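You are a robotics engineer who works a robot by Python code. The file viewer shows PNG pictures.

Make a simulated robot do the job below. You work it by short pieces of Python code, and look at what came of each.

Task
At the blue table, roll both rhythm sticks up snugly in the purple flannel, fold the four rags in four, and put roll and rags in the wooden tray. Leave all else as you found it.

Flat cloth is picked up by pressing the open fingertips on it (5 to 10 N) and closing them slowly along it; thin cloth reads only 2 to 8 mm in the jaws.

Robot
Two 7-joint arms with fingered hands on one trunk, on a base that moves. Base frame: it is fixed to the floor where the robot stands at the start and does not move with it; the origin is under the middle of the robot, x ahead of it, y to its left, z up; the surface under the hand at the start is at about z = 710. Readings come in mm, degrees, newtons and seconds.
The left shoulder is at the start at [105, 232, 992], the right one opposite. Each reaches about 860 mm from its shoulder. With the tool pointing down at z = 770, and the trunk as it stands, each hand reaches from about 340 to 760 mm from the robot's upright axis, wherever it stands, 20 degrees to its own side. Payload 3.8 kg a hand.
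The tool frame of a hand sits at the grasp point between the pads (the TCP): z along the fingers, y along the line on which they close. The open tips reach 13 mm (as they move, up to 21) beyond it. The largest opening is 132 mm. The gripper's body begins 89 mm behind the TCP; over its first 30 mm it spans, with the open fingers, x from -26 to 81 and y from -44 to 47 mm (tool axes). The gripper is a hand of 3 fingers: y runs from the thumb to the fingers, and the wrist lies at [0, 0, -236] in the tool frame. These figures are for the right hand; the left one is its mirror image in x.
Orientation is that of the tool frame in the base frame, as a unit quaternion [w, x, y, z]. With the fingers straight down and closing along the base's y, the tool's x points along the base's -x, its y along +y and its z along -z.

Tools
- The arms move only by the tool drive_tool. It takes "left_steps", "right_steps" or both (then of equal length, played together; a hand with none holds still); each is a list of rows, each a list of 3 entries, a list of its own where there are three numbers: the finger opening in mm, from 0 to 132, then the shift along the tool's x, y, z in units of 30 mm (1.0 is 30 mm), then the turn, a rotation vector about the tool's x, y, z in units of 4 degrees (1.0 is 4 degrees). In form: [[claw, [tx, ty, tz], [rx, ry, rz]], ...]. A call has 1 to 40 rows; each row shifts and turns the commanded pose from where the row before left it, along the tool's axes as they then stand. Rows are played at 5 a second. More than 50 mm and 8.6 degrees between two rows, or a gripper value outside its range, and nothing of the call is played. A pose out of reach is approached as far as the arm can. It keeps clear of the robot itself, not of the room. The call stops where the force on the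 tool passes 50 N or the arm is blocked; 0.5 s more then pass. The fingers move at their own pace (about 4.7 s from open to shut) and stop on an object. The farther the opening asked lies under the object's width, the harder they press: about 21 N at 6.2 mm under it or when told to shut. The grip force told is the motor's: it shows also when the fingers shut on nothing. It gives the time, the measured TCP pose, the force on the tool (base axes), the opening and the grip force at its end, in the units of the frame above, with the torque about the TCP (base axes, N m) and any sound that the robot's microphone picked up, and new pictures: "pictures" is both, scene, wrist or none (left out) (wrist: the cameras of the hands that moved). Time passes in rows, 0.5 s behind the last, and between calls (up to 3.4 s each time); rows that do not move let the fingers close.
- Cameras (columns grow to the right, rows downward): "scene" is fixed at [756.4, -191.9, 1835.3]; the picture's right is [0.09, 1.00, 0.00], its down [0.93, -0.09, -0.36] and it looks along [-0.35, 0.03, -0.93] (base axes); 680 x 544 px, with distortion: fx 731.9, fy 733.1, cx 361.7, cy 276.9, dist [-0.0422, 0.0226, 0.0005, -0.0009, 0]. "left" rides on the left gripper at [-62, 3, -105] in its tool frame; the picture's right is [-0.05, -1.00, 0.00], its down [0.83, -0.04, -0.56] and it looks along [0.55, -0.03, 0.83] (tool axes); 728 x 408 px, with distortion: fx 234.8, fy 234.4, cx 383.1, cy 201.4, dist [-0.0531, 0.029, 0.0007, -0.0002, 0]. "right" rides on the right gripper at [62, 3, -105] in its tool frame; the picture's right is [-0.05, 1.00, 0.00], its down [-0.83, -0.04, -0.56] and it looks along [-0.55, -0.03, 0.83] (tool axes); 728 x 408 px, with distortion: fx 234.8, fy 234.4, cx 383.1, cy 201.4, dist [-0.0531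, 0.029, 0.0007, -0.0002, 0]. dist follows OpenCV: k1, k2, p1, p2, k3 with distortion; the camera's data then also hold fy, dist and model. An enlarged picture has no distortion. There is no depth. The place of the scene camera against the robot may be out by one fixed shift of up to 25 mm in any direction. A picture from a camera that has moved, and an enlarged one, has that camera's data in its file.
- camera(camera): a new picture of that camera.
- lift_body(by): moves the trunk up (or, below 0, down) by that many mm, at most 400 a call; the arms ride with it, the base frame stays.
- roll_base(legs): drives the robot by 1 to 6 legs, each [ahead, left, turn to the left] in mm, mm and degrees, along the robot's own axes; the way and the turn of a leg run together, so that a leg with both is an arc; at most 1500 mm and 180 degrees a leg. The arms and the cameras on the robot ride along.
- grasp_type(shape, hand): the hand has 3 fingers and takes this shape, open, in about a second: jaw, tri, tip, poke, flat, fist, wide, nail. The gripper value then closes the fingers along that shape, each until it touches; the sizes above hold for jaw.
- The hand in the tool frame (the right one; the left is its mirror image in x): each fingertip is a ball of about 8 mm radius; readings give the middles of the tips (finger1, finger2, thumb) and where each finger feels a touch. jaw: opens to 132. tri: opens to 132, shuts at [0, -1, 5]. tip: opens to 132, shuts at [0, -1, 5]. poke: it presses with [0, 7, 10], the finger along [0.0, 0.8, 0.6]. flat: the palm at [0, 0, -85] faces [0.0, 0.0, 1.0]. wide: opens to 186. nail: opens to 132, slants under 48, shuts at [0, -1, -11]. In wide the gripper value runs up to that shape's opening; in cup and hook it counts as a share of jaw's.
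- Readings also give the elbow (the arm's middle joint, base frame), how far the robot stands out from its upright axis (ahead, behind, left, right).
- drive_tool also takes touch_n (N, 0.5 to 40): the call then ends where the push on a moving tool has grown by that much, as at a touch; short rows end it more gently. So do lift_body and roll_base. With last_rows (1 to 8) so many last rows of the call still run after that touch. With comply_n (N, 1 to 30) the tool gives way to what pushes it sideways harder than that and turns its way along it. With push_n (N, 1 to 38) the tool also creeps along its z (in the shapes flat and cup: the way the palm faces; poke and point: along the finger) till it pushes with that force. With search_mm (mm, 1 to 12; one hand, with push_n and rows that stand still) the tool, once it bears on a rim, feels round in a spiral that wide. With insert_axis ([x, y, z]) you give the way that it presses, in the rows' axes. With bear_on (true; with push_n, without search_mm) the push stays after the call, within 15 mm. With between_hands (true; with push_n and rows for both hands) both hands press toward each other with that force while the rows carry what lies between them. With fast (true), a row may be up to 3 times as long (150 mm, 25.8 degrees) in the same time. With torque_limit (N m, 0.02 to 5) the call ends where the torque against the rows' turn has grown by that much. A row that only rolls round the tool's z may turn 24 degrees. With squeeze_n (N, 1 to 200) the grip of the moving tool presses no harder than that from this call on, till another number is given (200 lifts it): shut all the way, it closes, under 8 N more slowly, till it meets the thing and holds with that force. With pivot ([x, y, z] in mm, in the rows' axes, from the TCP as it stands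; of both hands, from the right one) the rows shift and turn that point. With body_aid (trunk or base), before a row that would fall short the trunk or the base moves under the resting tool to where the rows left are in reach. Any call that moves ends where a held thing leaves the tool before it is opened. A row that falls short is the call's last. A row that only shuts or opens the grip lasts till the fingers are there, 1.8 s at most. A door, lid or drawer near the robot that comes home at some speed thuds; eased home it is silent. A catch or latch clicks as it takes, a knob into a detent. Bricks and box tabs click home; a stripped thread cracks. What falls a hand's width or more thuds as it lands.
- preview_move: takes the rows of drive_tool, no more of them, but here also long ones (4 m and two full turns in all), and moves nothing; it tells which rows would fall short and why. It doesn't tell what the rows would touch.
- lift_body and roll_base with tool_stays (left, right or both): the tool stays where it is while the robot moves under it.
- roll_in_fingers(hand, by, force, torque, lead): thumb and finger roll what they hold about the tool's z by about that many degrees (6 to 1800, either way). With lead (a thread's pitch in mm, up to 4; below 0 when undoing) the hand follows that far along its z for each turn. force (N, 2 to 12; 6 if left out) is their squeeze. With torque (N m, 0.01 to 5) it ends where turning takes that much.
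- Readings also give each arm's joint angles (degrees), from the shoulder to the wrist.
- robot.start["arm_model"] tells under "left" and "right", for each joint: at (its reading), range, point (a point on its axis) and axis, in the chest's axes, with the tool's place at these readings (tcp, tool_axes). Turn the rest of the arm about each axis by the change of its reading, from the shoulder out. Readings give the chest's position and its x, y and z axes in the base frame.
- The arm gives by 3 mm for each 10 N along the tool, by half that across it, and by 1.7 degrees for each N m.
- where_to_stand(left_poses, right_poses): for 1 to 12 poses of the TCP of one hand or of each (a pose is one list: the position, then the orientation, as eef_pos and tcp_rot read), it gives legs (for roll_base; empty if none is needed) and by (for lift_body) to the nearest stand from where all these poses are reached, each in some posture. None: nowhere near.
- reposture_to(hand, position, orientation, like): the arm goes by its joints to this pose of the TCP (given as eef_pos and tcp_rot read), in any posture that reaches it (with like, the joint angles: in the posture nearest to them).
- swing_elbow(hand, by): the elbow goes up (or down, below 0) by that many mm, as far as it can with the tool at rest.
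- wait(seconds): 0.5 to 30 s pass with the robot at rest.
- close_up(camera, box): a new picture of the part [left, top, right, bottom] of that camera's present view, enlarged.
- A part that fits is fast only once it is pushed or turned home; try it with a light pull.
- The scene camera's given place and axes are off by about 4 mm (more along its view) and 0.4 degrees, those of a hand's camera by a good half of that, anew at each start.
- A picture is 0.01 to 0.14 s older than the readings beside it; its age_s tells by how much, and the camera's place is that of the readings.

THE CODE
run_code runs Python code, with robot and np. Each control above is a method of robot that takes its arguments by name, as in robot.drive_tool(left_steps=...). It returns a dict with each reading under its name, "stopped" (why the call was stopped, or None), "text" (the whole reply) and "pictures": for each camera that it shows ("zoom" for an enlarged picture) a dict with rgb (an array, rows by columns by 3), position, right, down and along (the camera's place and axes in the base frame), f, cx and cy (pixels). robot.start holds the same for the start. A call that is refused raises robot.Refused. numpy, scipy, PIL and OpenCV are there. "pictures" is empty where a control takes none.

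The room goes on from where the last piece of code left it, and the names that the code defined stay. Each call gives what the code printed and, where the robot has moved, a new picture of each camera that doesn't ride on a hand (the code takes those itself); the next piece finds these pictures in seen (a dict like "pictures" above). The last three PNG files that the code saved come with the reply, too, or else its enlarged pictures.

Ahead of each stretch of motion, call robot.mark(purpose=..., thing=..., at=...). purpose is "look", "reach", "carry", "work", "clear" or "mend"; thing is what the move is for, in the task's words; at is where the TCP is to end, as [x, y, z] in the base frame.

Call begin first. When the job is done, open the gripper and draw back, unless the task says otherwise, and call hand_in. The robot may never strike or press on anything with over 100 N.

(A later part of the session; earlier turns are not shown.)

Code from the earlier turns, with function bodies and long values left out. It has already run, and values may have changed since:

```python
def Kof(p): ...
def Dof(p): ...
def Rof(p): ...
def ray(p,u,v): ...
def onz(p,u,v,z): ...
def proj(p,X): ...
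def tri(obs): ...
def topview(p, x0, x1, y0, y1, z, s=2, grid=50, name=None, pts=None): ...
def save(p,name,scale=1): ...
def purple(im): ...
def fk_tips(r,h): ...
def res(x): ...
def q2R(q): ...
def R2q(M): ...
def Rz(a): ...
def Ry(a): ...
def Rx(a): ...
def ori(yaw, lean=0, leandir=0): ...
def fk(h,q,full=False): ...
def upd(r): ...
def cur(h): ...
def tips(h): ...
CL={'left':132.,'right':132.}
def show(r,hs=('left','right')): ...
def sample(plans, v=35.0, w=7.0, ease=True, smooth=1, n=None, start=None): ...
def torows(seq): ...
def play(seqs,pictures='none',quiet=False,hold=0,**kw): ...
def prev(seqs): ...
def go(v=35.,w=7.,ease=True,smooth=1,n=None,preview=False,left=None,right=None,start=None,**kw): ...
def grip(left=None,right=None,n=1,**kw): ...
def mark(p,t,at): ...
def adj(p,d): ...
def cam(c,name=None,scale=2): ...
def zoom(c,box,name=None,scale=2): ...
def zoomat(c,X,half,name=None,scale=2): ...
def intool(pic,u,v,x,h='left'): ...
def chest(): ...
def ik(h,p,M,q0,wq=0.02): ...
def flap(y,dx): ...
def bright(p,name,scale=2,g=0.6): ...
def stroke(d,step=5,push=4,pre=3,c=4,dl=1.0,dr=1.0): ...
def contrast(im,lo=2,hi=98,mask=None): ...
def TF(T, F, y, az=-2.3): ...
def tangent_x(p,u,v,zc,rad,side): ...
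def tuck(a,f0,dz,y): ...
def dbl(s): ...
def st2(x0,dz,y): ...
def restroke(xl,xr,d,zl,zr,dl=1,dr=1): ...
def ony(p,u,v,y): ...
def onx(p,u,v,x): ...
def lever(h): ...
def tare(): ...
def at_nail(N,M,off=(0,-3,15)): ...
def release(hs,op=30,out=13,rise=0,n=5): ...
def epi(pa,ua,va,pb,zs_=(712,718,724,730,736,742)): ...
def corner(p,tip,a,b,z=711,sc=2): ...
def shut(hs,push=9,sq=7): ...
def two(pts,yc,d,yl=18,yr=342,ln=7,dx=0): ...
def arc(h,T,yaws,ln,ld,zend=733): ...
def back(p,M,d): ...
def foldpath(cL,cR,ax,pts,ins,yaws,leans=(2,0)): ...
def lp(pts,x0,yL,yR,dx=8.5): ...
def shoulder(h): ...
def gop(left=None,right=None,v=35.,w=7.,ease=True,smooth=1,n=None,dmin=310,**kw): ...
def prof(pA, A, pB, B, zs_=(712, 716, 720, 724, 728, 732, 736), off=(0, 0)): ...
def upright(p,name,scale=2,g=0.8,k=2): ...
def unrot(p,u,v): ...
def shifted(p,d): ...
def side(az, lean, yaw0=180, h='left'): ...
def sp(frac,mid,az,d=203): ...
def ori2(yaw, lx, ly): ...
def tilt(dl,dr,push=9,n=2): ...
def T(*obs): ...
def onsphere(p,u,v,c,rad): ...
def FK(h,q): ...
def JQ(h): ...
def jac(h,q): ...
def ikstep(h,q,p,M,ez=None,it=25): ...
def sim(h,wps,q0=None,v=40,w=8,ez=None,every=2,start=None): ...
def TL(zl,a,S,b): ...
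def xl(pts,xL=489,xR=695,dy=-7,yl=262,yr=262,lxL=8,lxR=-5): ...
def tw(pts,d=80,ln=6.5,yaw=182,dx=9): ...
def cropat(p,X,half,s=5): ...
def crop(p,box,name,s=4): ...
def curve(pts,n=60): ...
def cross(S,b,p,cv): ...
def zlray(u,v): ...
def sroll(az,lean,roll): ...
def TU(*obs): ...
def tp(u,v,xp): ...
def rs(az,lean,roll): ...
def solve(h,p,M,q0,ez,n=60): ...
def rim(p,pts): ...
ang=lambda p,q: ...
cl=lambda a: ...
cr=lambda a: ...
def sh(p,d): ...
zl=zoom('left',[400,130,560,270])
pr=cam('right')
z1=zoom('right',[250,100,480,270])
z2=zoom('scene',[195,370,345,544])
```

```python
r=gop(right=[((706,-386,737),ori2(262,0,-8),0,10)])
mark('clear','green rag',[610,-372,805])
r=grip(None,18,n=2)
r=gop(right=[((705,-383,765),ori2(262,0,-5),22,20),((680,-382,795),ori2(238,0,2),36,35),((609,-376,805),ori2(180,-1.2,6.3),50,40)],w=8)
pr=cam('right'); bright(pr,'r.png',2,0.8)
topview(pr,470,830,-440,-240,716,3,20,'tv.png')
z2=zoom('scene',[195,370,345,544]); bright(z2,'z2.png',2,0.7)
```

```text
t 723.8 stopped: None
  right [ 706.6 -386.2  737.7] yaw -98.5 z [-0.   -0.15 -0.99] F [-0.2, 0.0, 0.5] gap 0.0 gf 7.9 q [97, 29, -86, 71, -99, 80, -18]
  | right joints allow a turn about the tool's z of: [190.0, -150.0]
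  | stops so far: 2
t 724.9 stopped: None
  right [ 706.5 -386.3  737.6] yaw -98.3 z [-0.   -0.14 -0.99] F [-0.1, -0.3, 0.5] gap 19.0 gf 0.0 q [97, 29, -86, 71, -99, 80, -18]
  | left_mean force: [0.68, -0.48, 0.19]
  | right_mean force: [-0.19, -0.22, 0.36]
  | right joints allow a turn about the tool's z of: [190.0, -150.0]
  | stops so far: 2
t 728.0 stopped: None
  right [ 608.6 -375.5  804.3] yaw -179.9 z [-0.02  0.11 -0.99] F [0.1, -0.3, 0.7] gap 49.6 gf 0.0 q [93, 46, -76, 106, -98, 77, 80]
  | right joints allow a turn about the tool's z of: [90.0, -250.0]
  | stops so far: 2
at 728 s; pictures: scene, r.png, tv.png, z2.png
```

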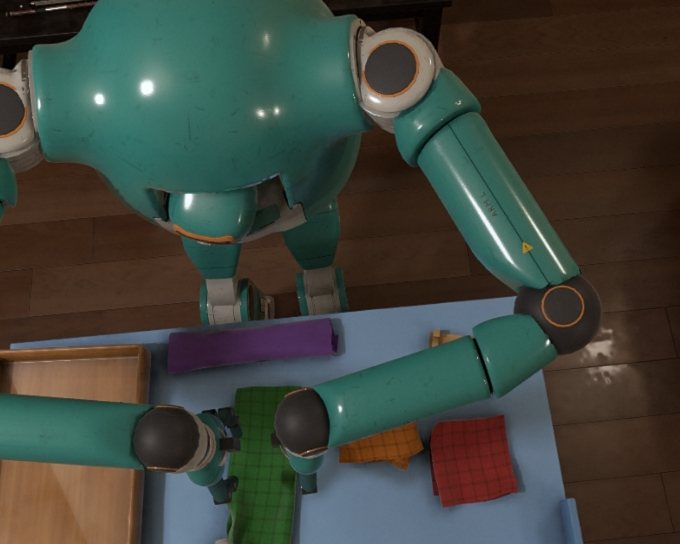

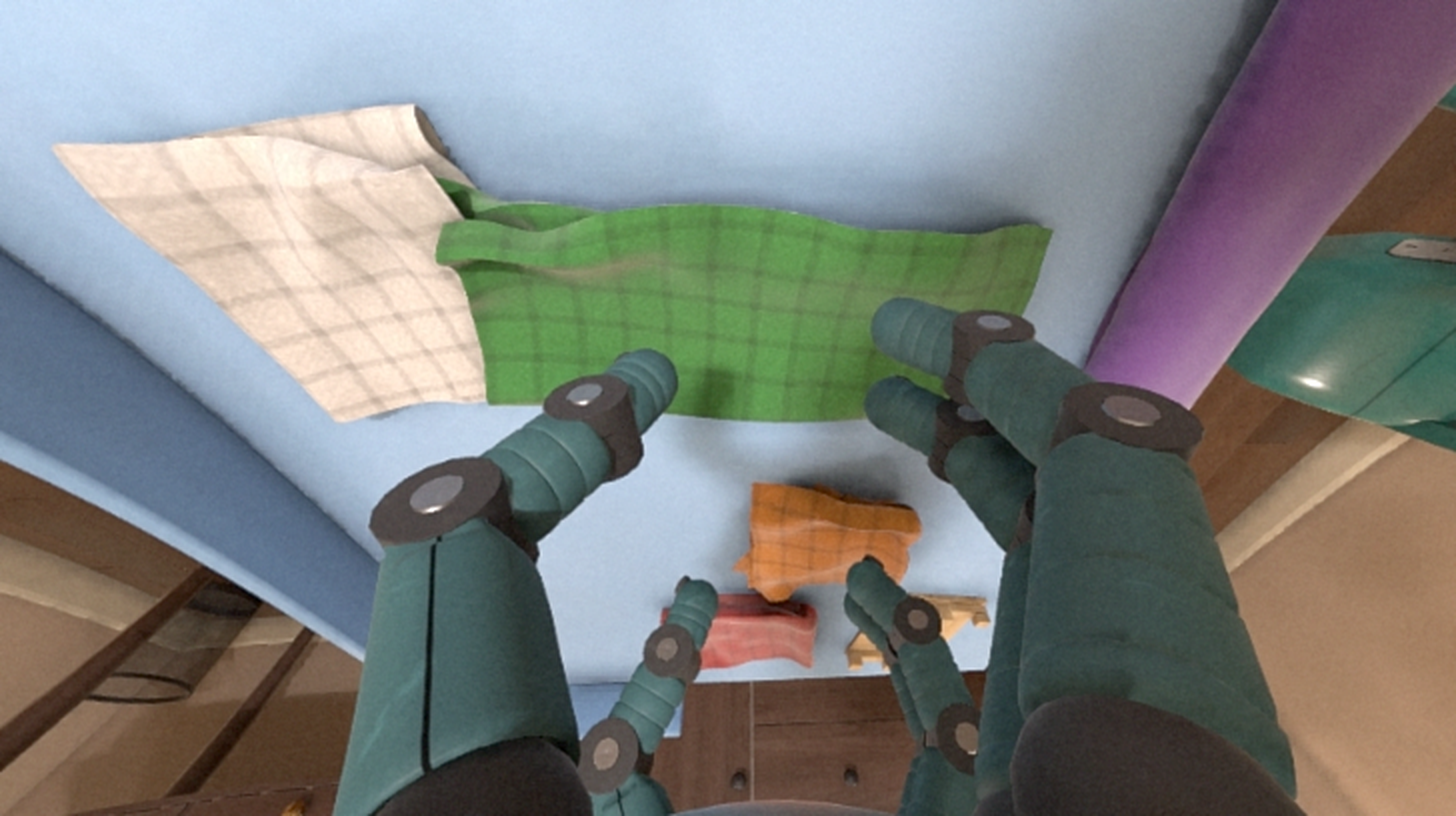

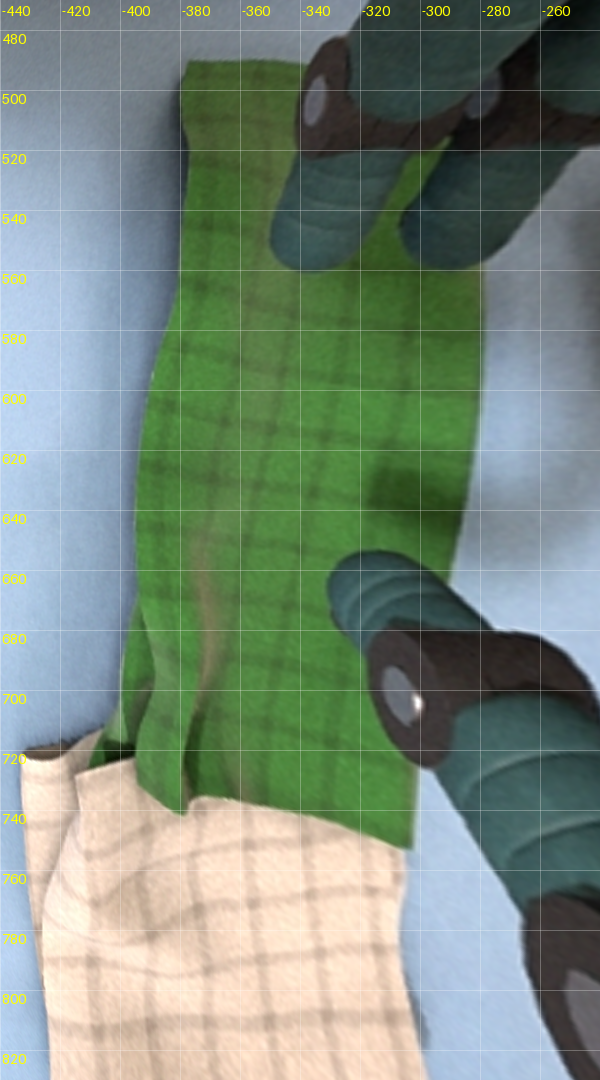

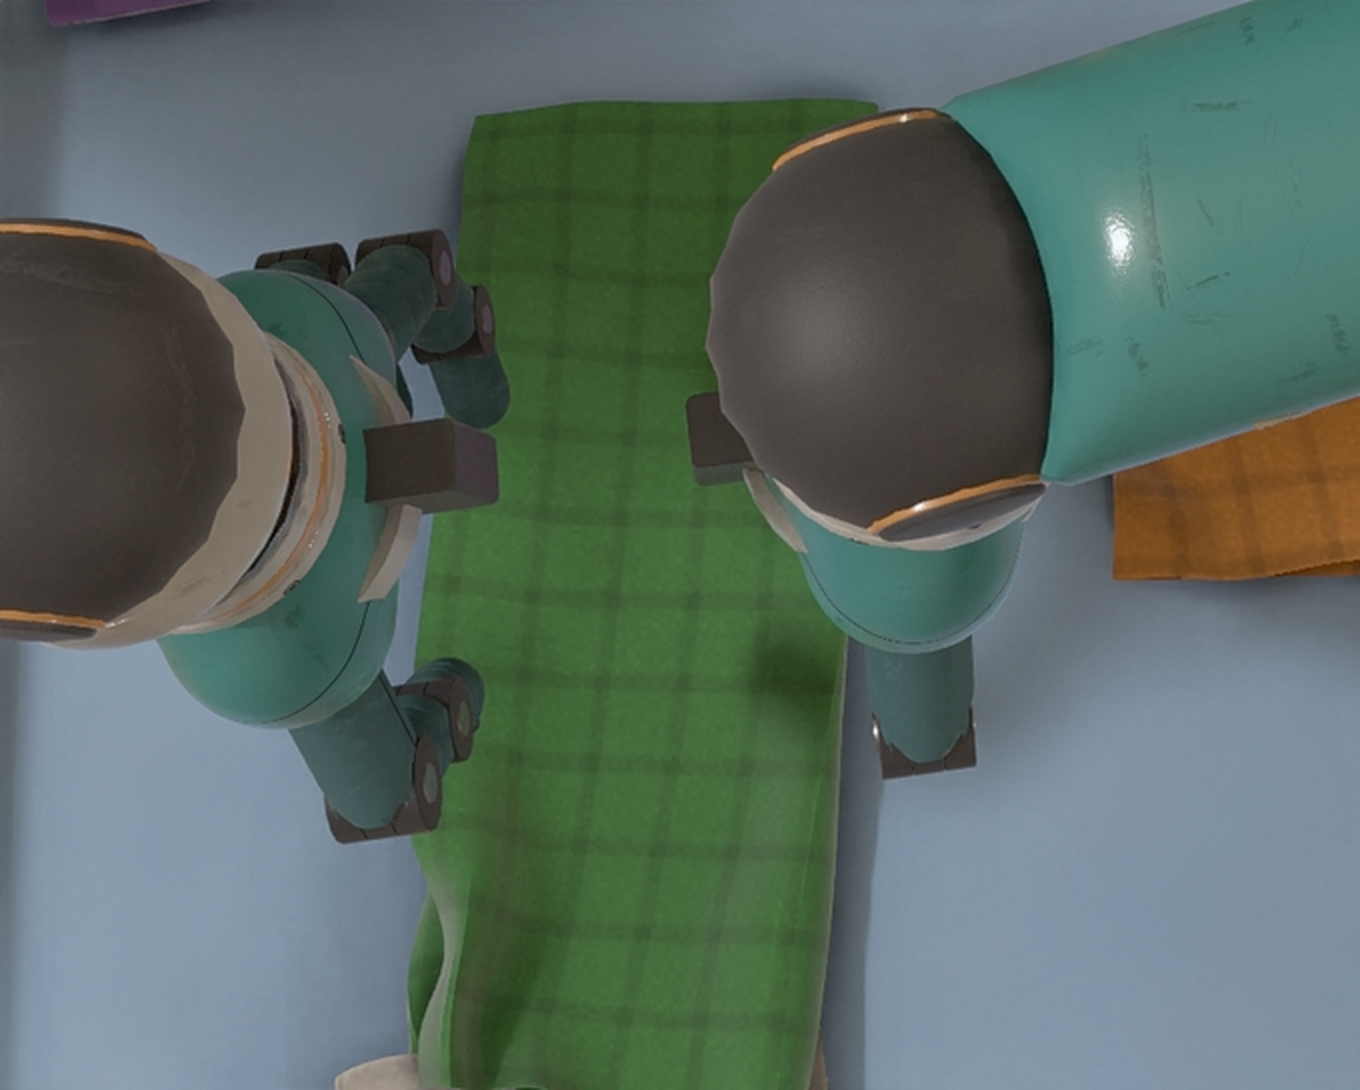

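```python
pl=cam('left')
topview(pl,460,830,-420,-220,716,3,20,'tvl.png')
for u,v in [(470,117),(875,103),(440,583),(620,592),(800,602),(845,640),(420,640),(810,1085)]:
    print(u,v,onz(z2,u/2,v/2,718).round(1))
bright(pl,'l.png',2,0.8)
```

```text
470 117 [ 485.7 -368.3  718. ]
875 103 [ 492.7 -267.8  718. ]
440 583 [ 598.1 -380.2  718. ]
620 592 [ 604.6 -337.4  718. ]
800 602 [ 611.5 -294.6  718. ]
845 640 [ 621.4 -284.5  718. ]
420 640 [ 610.8 -385.5  718. ]
810 1085 [ 720.1 -299.7  718. ]
at 728 s; pictures: tvl.png, l.png
```

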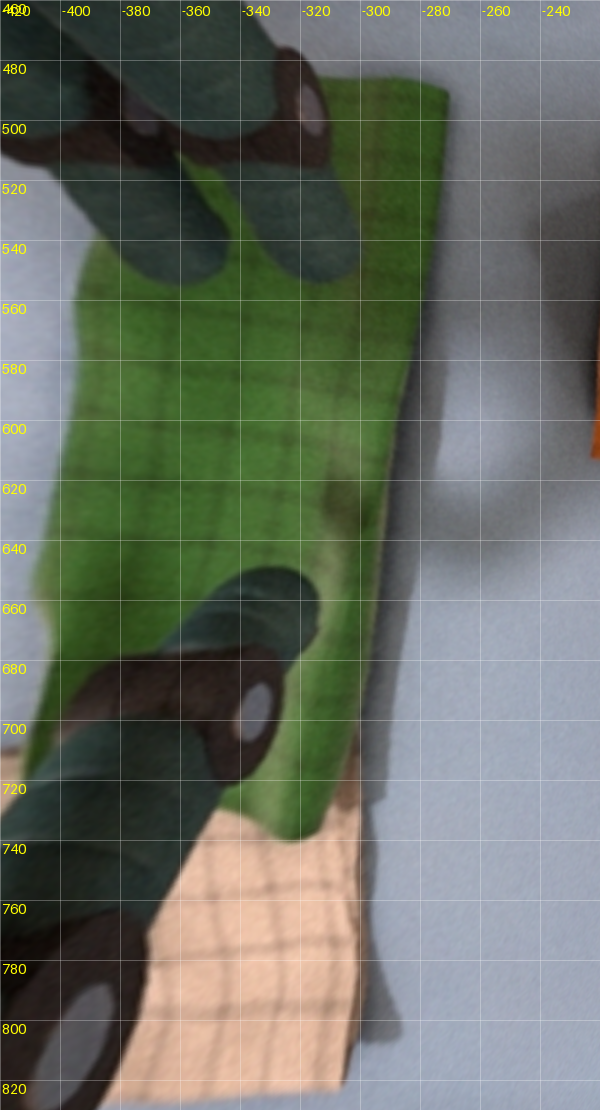

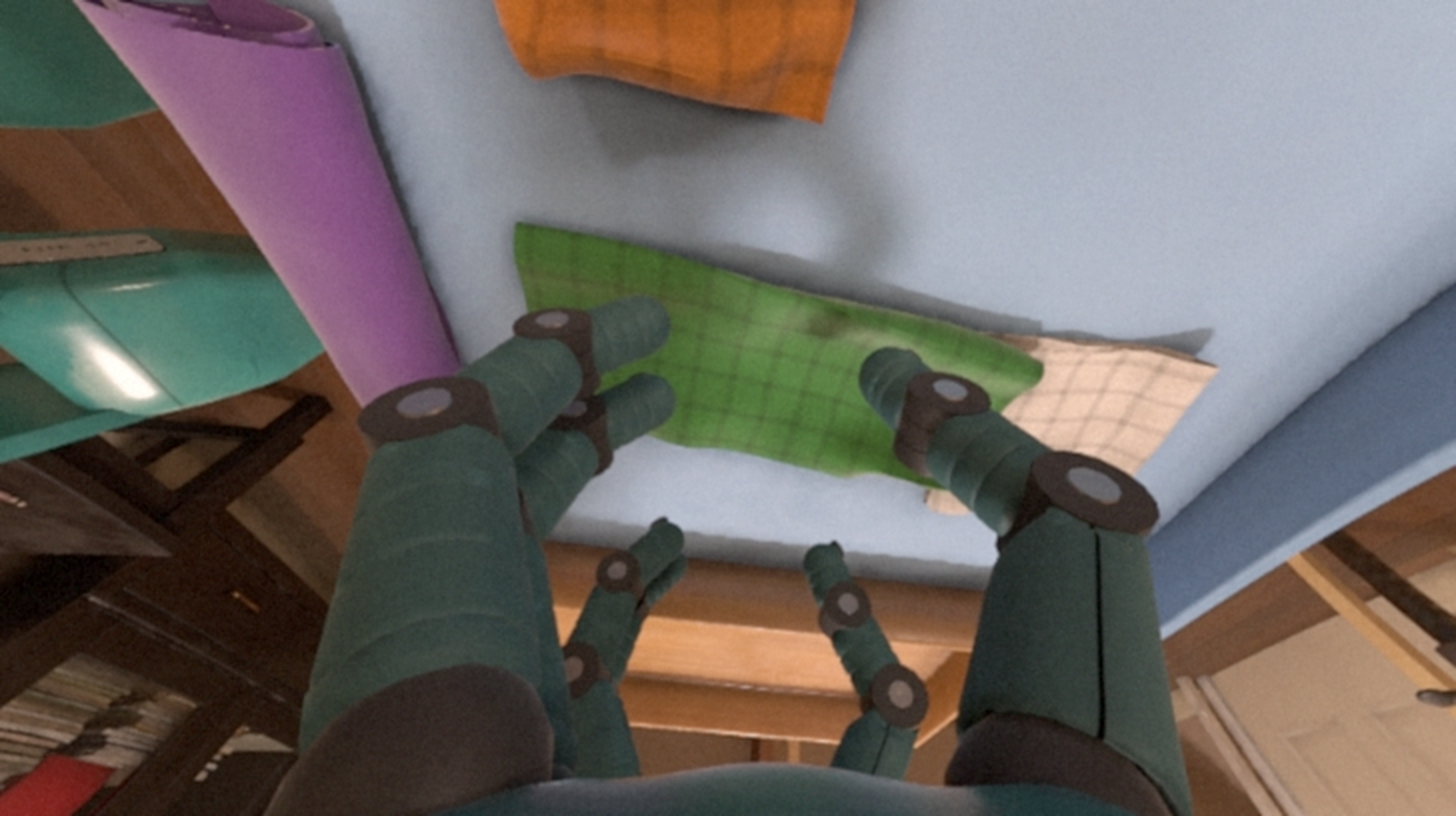

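```python
mark('reach','green rag, midline for the second fold',[606,-334,728])
r=gop(left=[((607,-292,770),ori2(174,-2,-6.3),50,30),((607,-296,729),ori2(174,-2,-6.3),50,15)],right=[((605,-373,770),ori2(174,-1.2,6.3),50,30),((604,-372,730),ori2(174,-1.2,6.3),50,15)])
tare()
r=grip(50,50,n=4,push_n=8,squeeze_n=15)
print(lever('left'),'|',lever('right'))
pr=cam('right'); bright(pr,'r.png',2,0.8); pl=cam('left'); bright(pl,'l.png',2,0.8)
```

```text
t 729.6 stopped: None
  left [ 606.5 -295.5  729.2] yaw 173.8 z [-0.04 -0.11 -0.99] F [0.5, 0.0, 0.3] gap 49.9 gf 0.1 q [90, 41, -84, 99, 78, -69, -108]
  right [ 603.1 -372.9  729.8] yaw 174.3 z [-0.02  0.11 -0.99] F [-0.1, -0.2, 0.6] gap 49.7 gf 0.1 q [88, 42, -81, 101, -105, 71, 85]
  | left joints allow a turn about the tool's z of: [60.0, -310.0]
  | right joints allow a turn about the tool's z of: [90.0, -260.0]
  | stops so far: 2
t 730.9 stopped: None
  left [ 606.8 -297.1  724.8] yaw 173.8 z [-0.03 -0.11 -0.99] F [0.1, 2.3, 10.4] gap 49.3 gf 0.1 q [90, 41, -84, 98, 78, -69, -108]
  right [ 604.2 -371.7  725. ] yaw 174.1 z [-0.02  0.11 -0.99] F [0.1, -1.0, 8.3] gap 50.2 gf 0.1 q [87, 42, -81, 100, -105, 71, 85]
  | left_mean force: [0.27, 1.13, 5.98]
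  | right_mean force: [-0.08, -0.65, 5.08]
  | left joints allow a turn about the tool's z of: [60.0, -310.0]
  | right joints allow a turn about the tool's z of: [90.0, -260.0]
  | stops so far: 2
Fz 10.4 lever y -4 x -12 | Fz 8.3 lever y -4 x -3
at 731 s; pictures: scene, r.png, l.png
```

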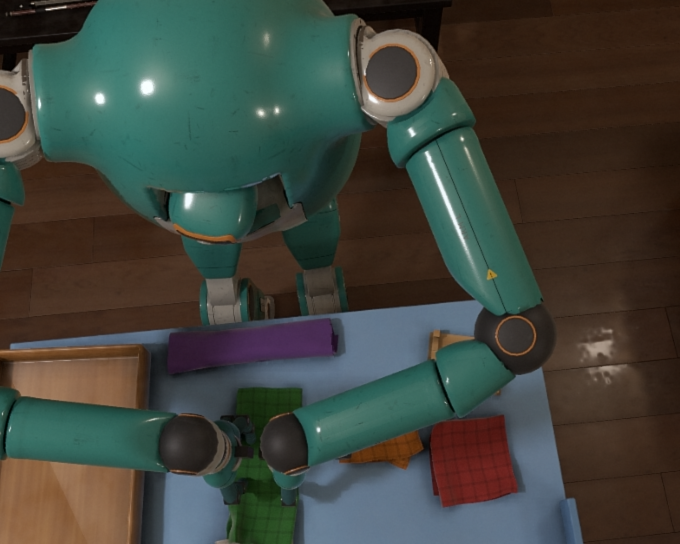

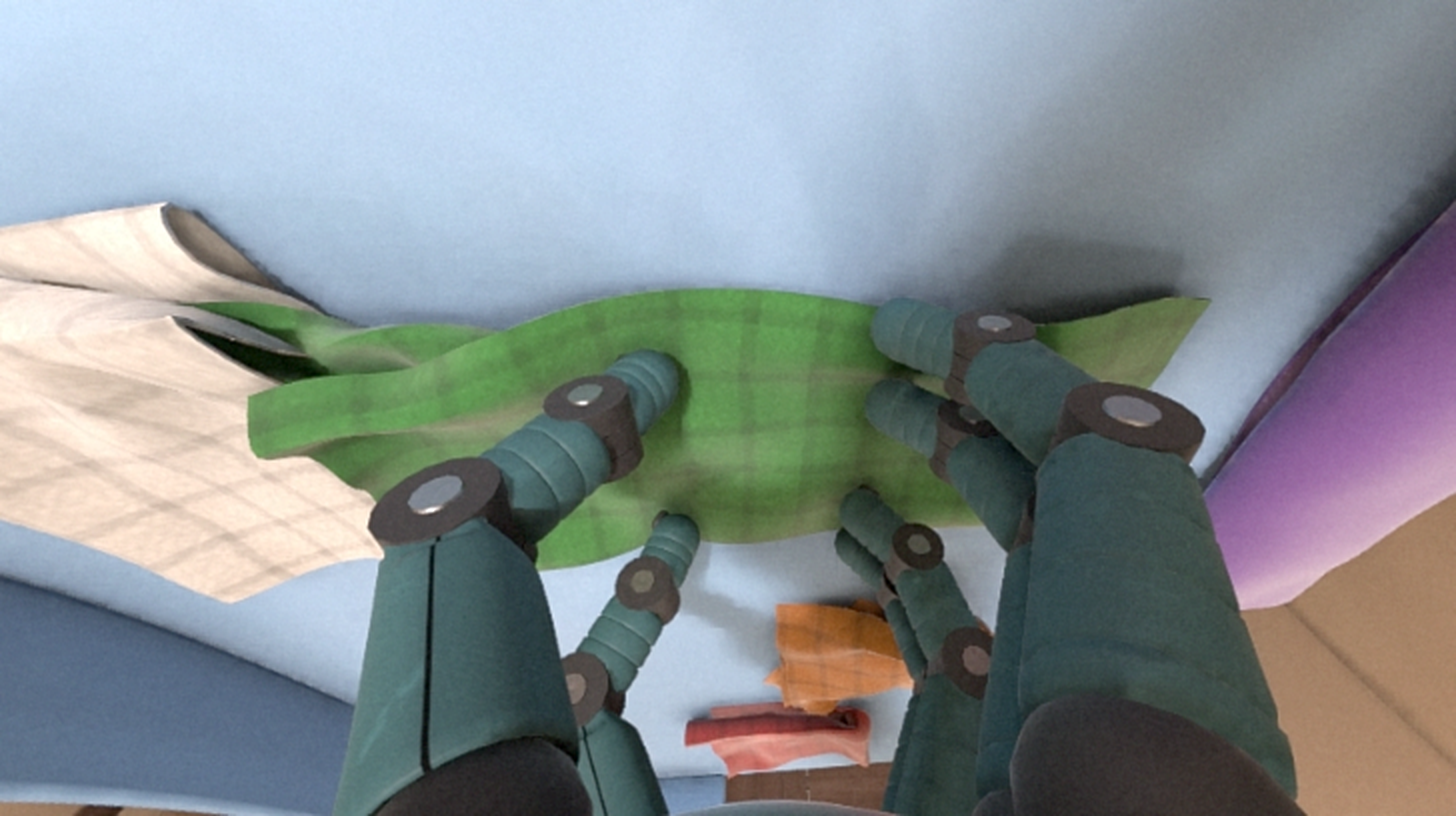

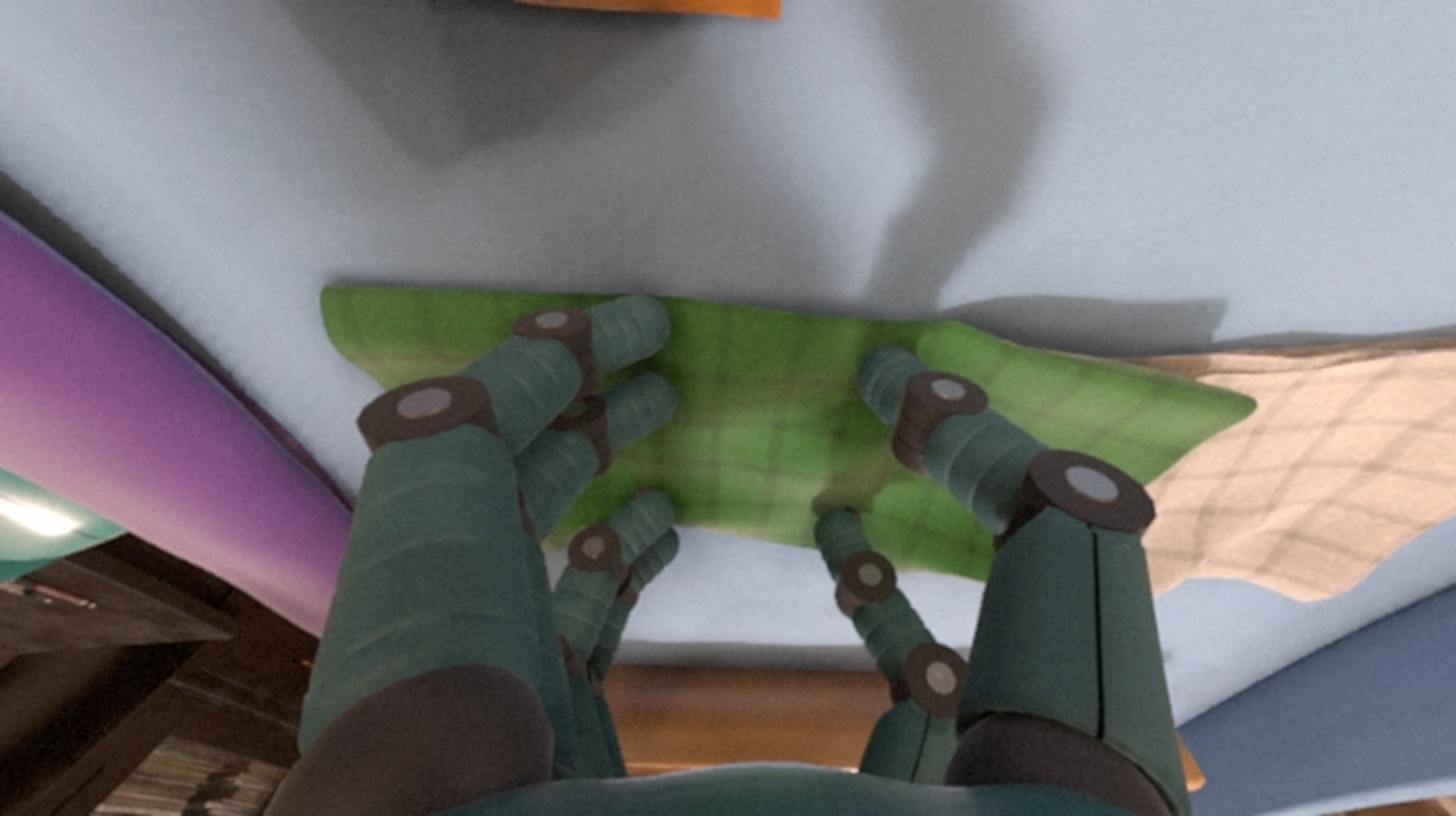

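```python
mark('work','green rag, second fold',[626,-336,725])
rows=[[0,[0,-2.5/30,0],[0,0,0]]]*8+[[0,[0,0,0],[0,0,0]]]*3
r=upd(robot.drive_tool(left_steps=rows,right_steps=rows,push_n=7,squeeze_n=15)); CL['left']=0; CL['right']=0; show(r,['left','right'])
pr=cam('right'); bright(pr,'r.png',2,0.8); pl=cam('left'); bright(pl,'l.png',2,0.8)
```

```text
t 733.6 stopped: None
  left [ 625.5 -300.   725.2] yaw 173.8 z [-0.03 -0.11 -0.99] F [-0.8, -0.8, 8.0] gap 0.0 gf 0.1 q [90, 40, -84, 94, 80, -69, -112]
  right [ 622.7 -372.9  725.5] yaw 174.2 z [-0.02  0.11 -0.99] F [-0.8, 0.0, 7.1] gap 0.0 gf 15.1 q [88, 41, -80, 96, -104, 71, 81]
  | left_mean force: [-0.21, -0.58, 7.66]
  | right_mean force: [-0.78, -0.38, 8.54]
  | left joints allow a turn about the tool's z of: [60.0, -320.0]
  | right joints allow a turn about the tool's z of: [120.0, -250.0]
  | stops so far: 2
at 735 s; pictures: scene, r.png, l.png
```

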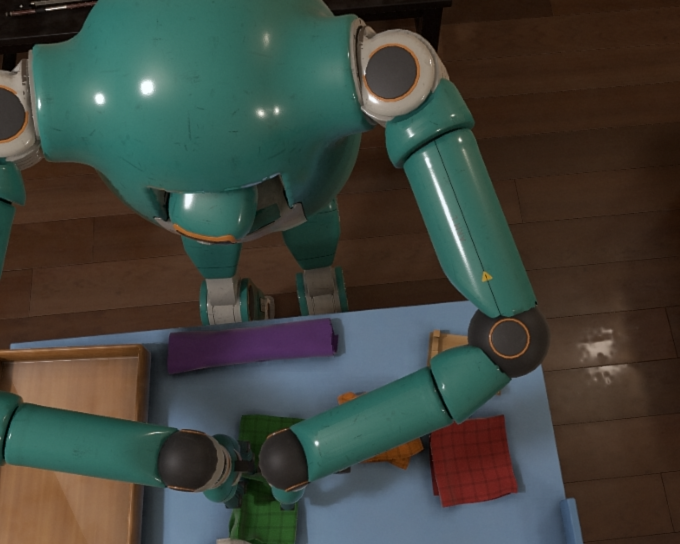

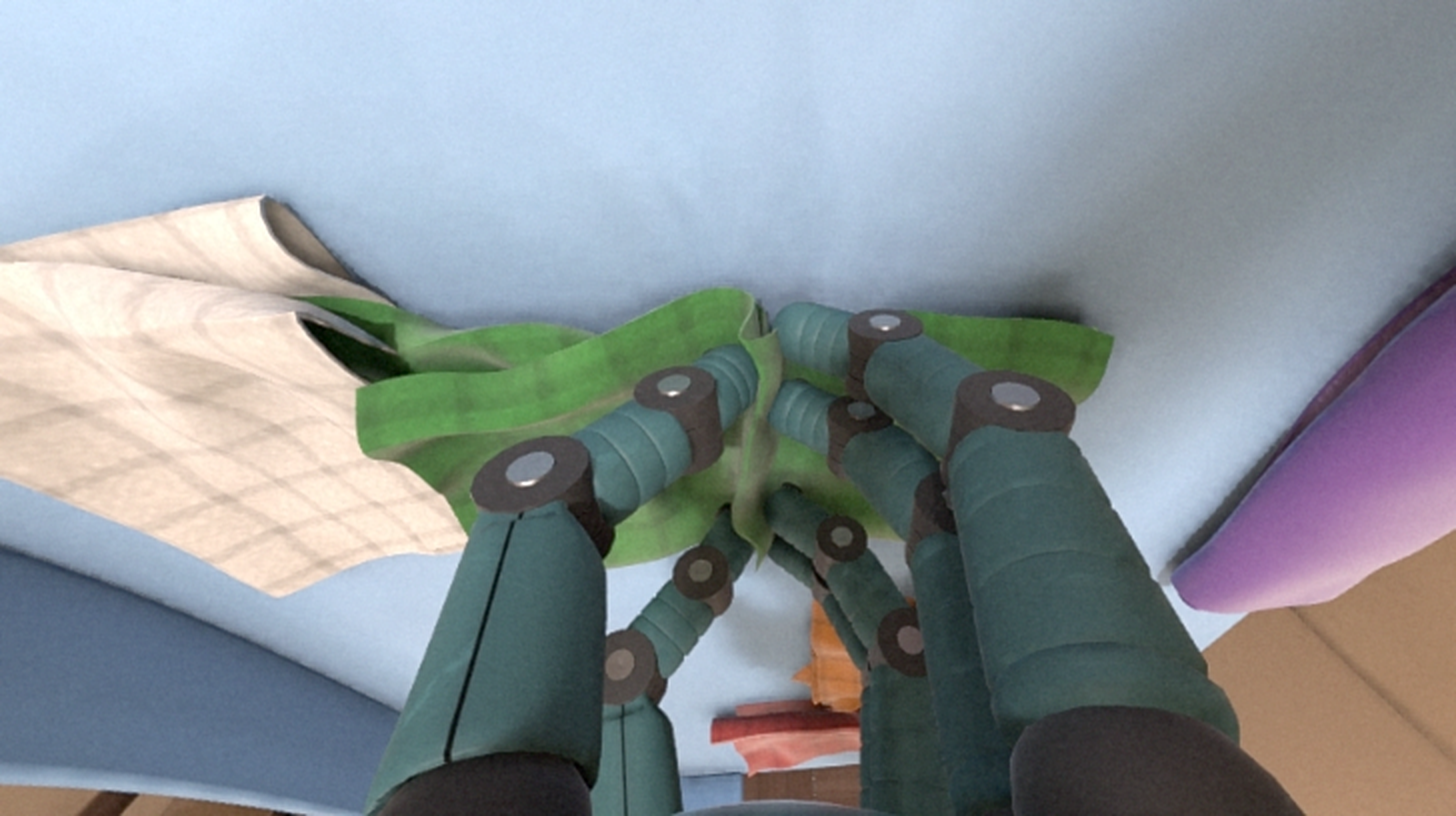

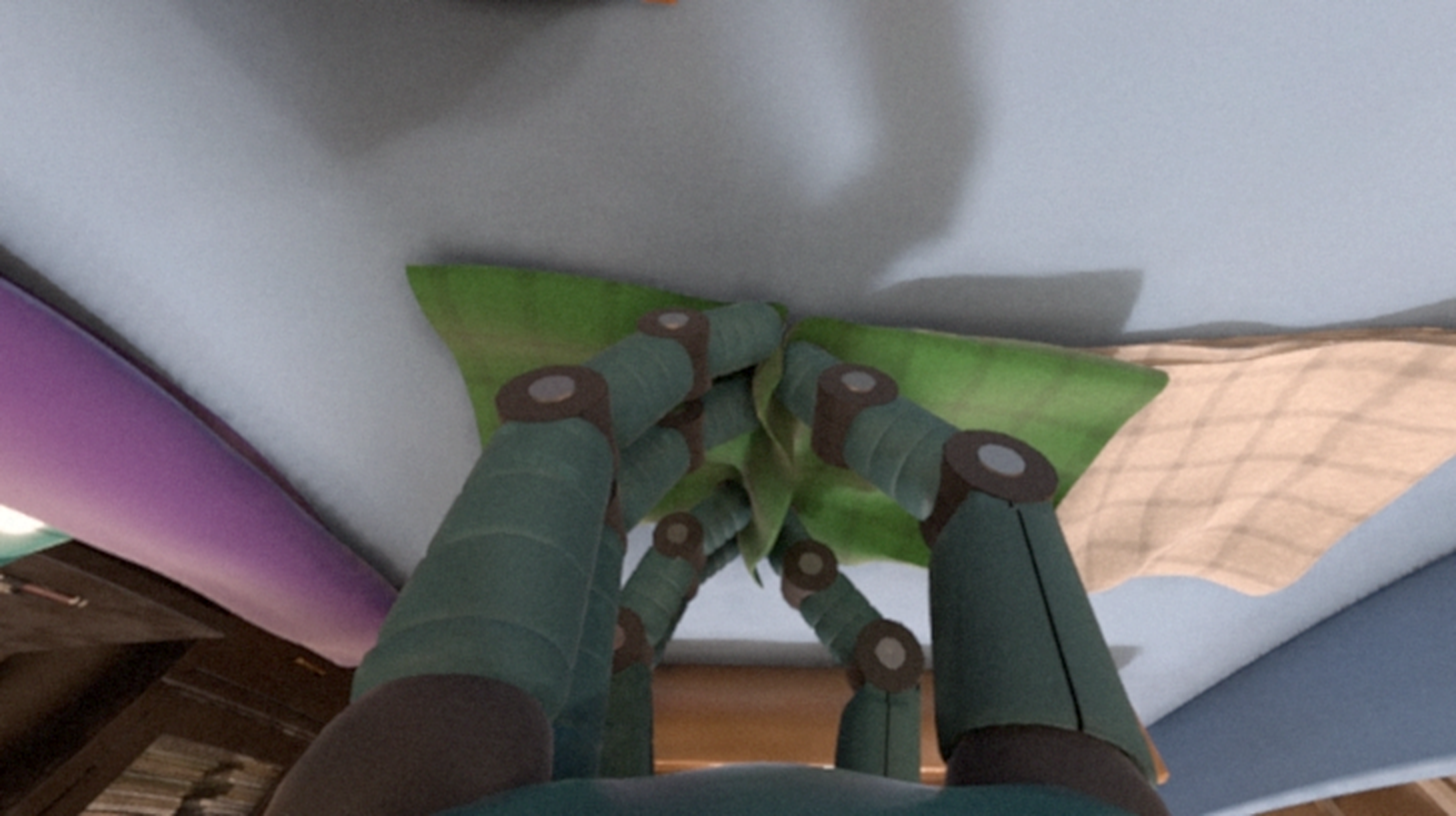

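```python
print(tips('left'),tips('right'))
P=tw([(632,-337,755,4,25),(655,-339,790,12,30)],d=74,yaw=174,dx=-3)
r=gop(**P)
pr=cam('right'); bright(pr,'r.png',2,0.8); pl=cam('left'); bright(pl,'l.png',2,0.8)
```

```text
[[ 620.11740232 -288.18201488  719.12851996]
 [ 618.09995322 -311.62698968  721.11926249]
 [ 635.3760381  -301.7517643   720.92739034]] [[ 612.98909904 -383.5714148   719.39841751]
 [ 619.1616962  -359.86510565  721.45995847]
 [ 633.39005814 -373.08730889  720.63712303]]
t 737.7 stopped: None
  left [ 657.1 -301.5  787.6] yaw 174.3 z [ 0.2  -0.11 -0.97] F [-0.4, -3.8, 0.3] gap 0.0 gf 15.6 q [96, 44, -82, 104, 69, -70, -101]
  right [ 654.7 -376.1  789. ] yaw 173.0 z [ 0.21  0.11 -0.97] F [0.8, 3.1, 0.5] gap 0.0 gf 14.7 q [92, 46, -79, 107, -113, 73, 90]
  | left joints allow a turn about the tool's z of: [70.0, -320.0]
  | right joints allow a turn about the tool's z of: [120.0, -270.0]
  | stops so far: 2
  err left [ 0.6  0.5 -2.4] 0.5
  err right [ 1.2 -0.1 -2. ] 0.2
at 738 s; pictures: scene, r.png, l.png
```

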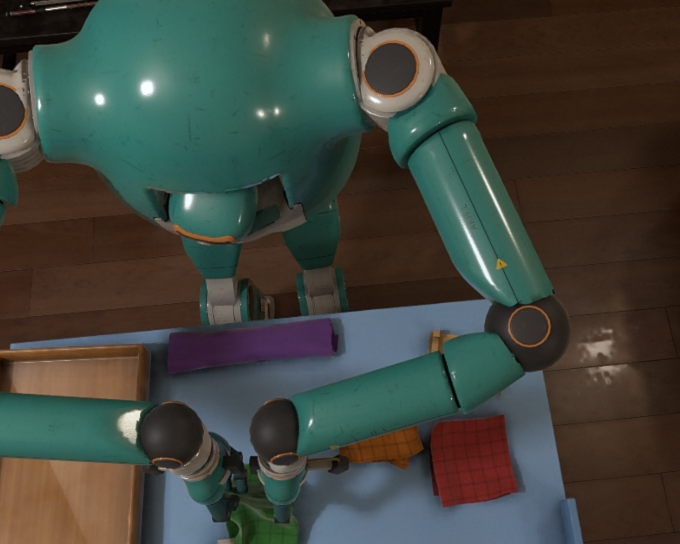

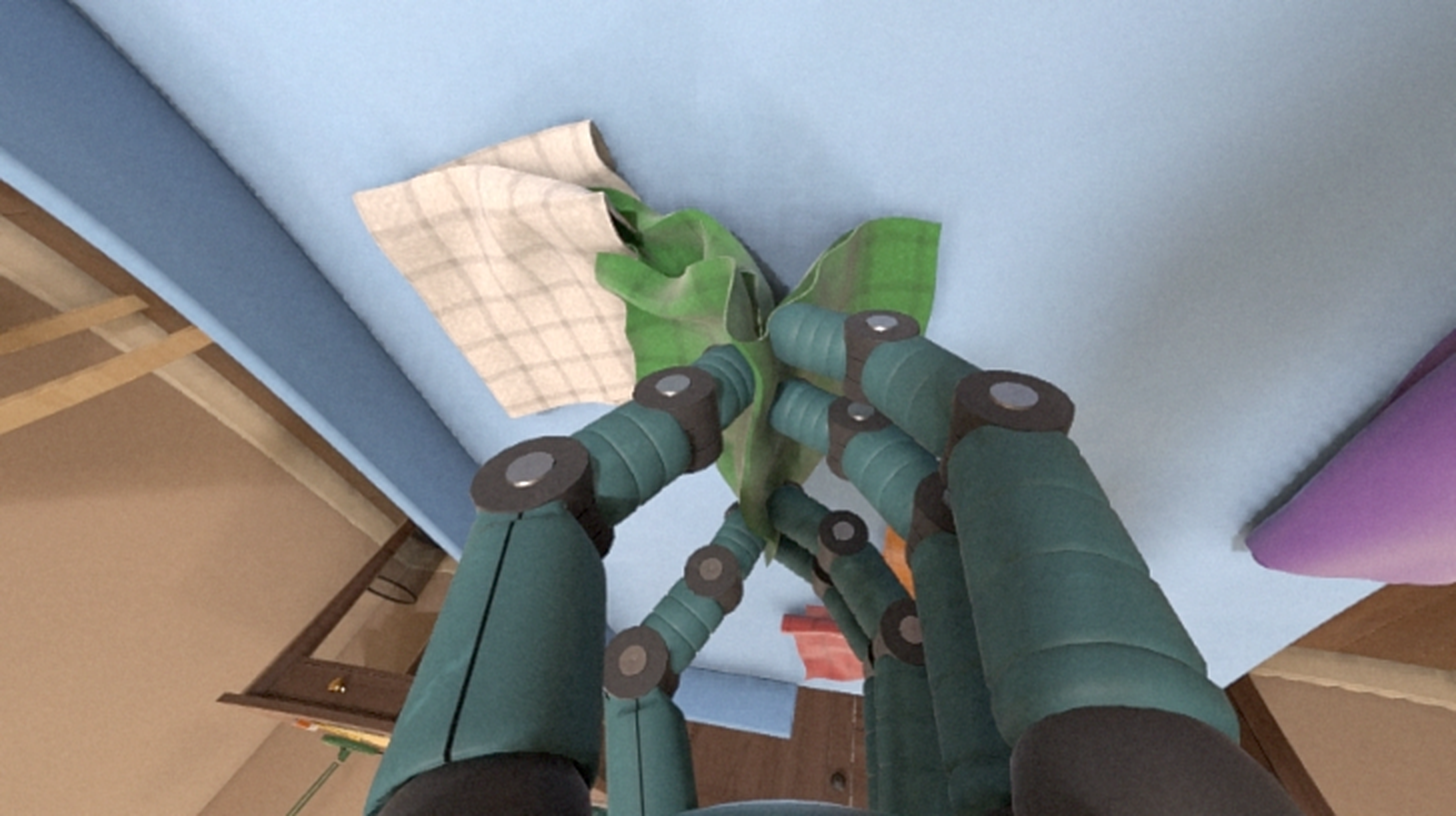

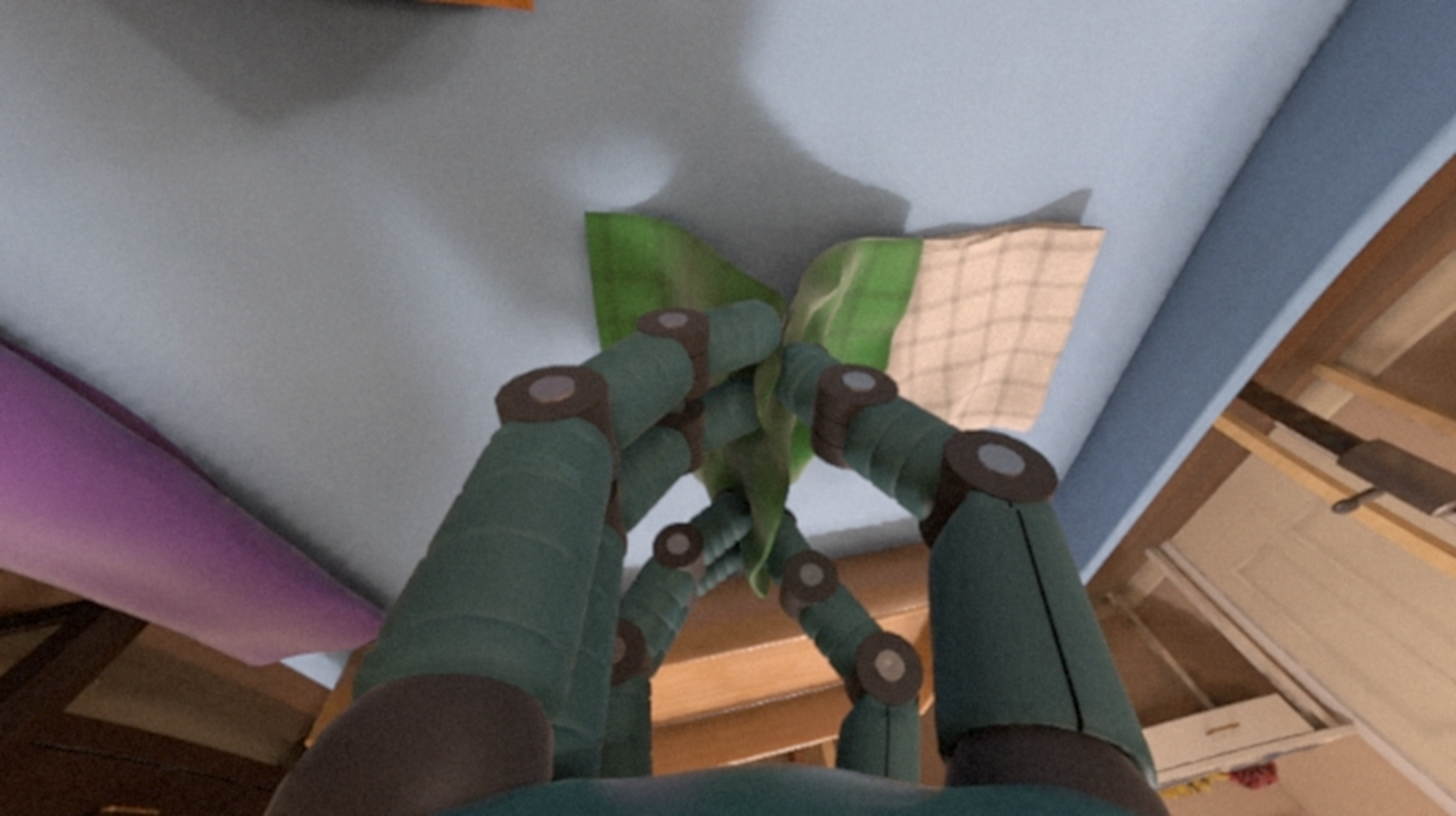

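```python
P=tw([(685,-342,817,22,30),(718,-344,830,30,25)],d=73,yaw=174,dx=-3)
r=gop(**P)
pr=cam('right'); bright(pr,'r.png',2,0.8); pl=cam('left'); bright(pl,'l.png',2,0.8)
z1=zoom('right',[280,60,480,210]); bright(z1,'z1.png',2,0.8)
```

```text
t 739.2 stopped: None
  left [ 719.7 -307.   829. ] yaw 175.0 z [ 0.5  -0.1  -0.86] F [-0.1, -2.4, 0.1] gap 0.0 gf 14.7 q [99, 44, -83, 106, 51, -71, -93]
  right [ 716.1 -380.4  830.7] yaw 171.9 z [ 0.5   0.1  -0.86] F [0.0, 2.0, 0.2] gap 0.0 gf 15.1 q [95, 48, -80, 109, -130, 72, 96]
  | left joints allow a turn about the tool's z of: [120.0, -340.0]
  | right joints allow a turn about the tool's z of: [120.0, -320.0]
  | stops so far: 2
at 740 s; pictures: scene, r.png, l.png, z1.png
```

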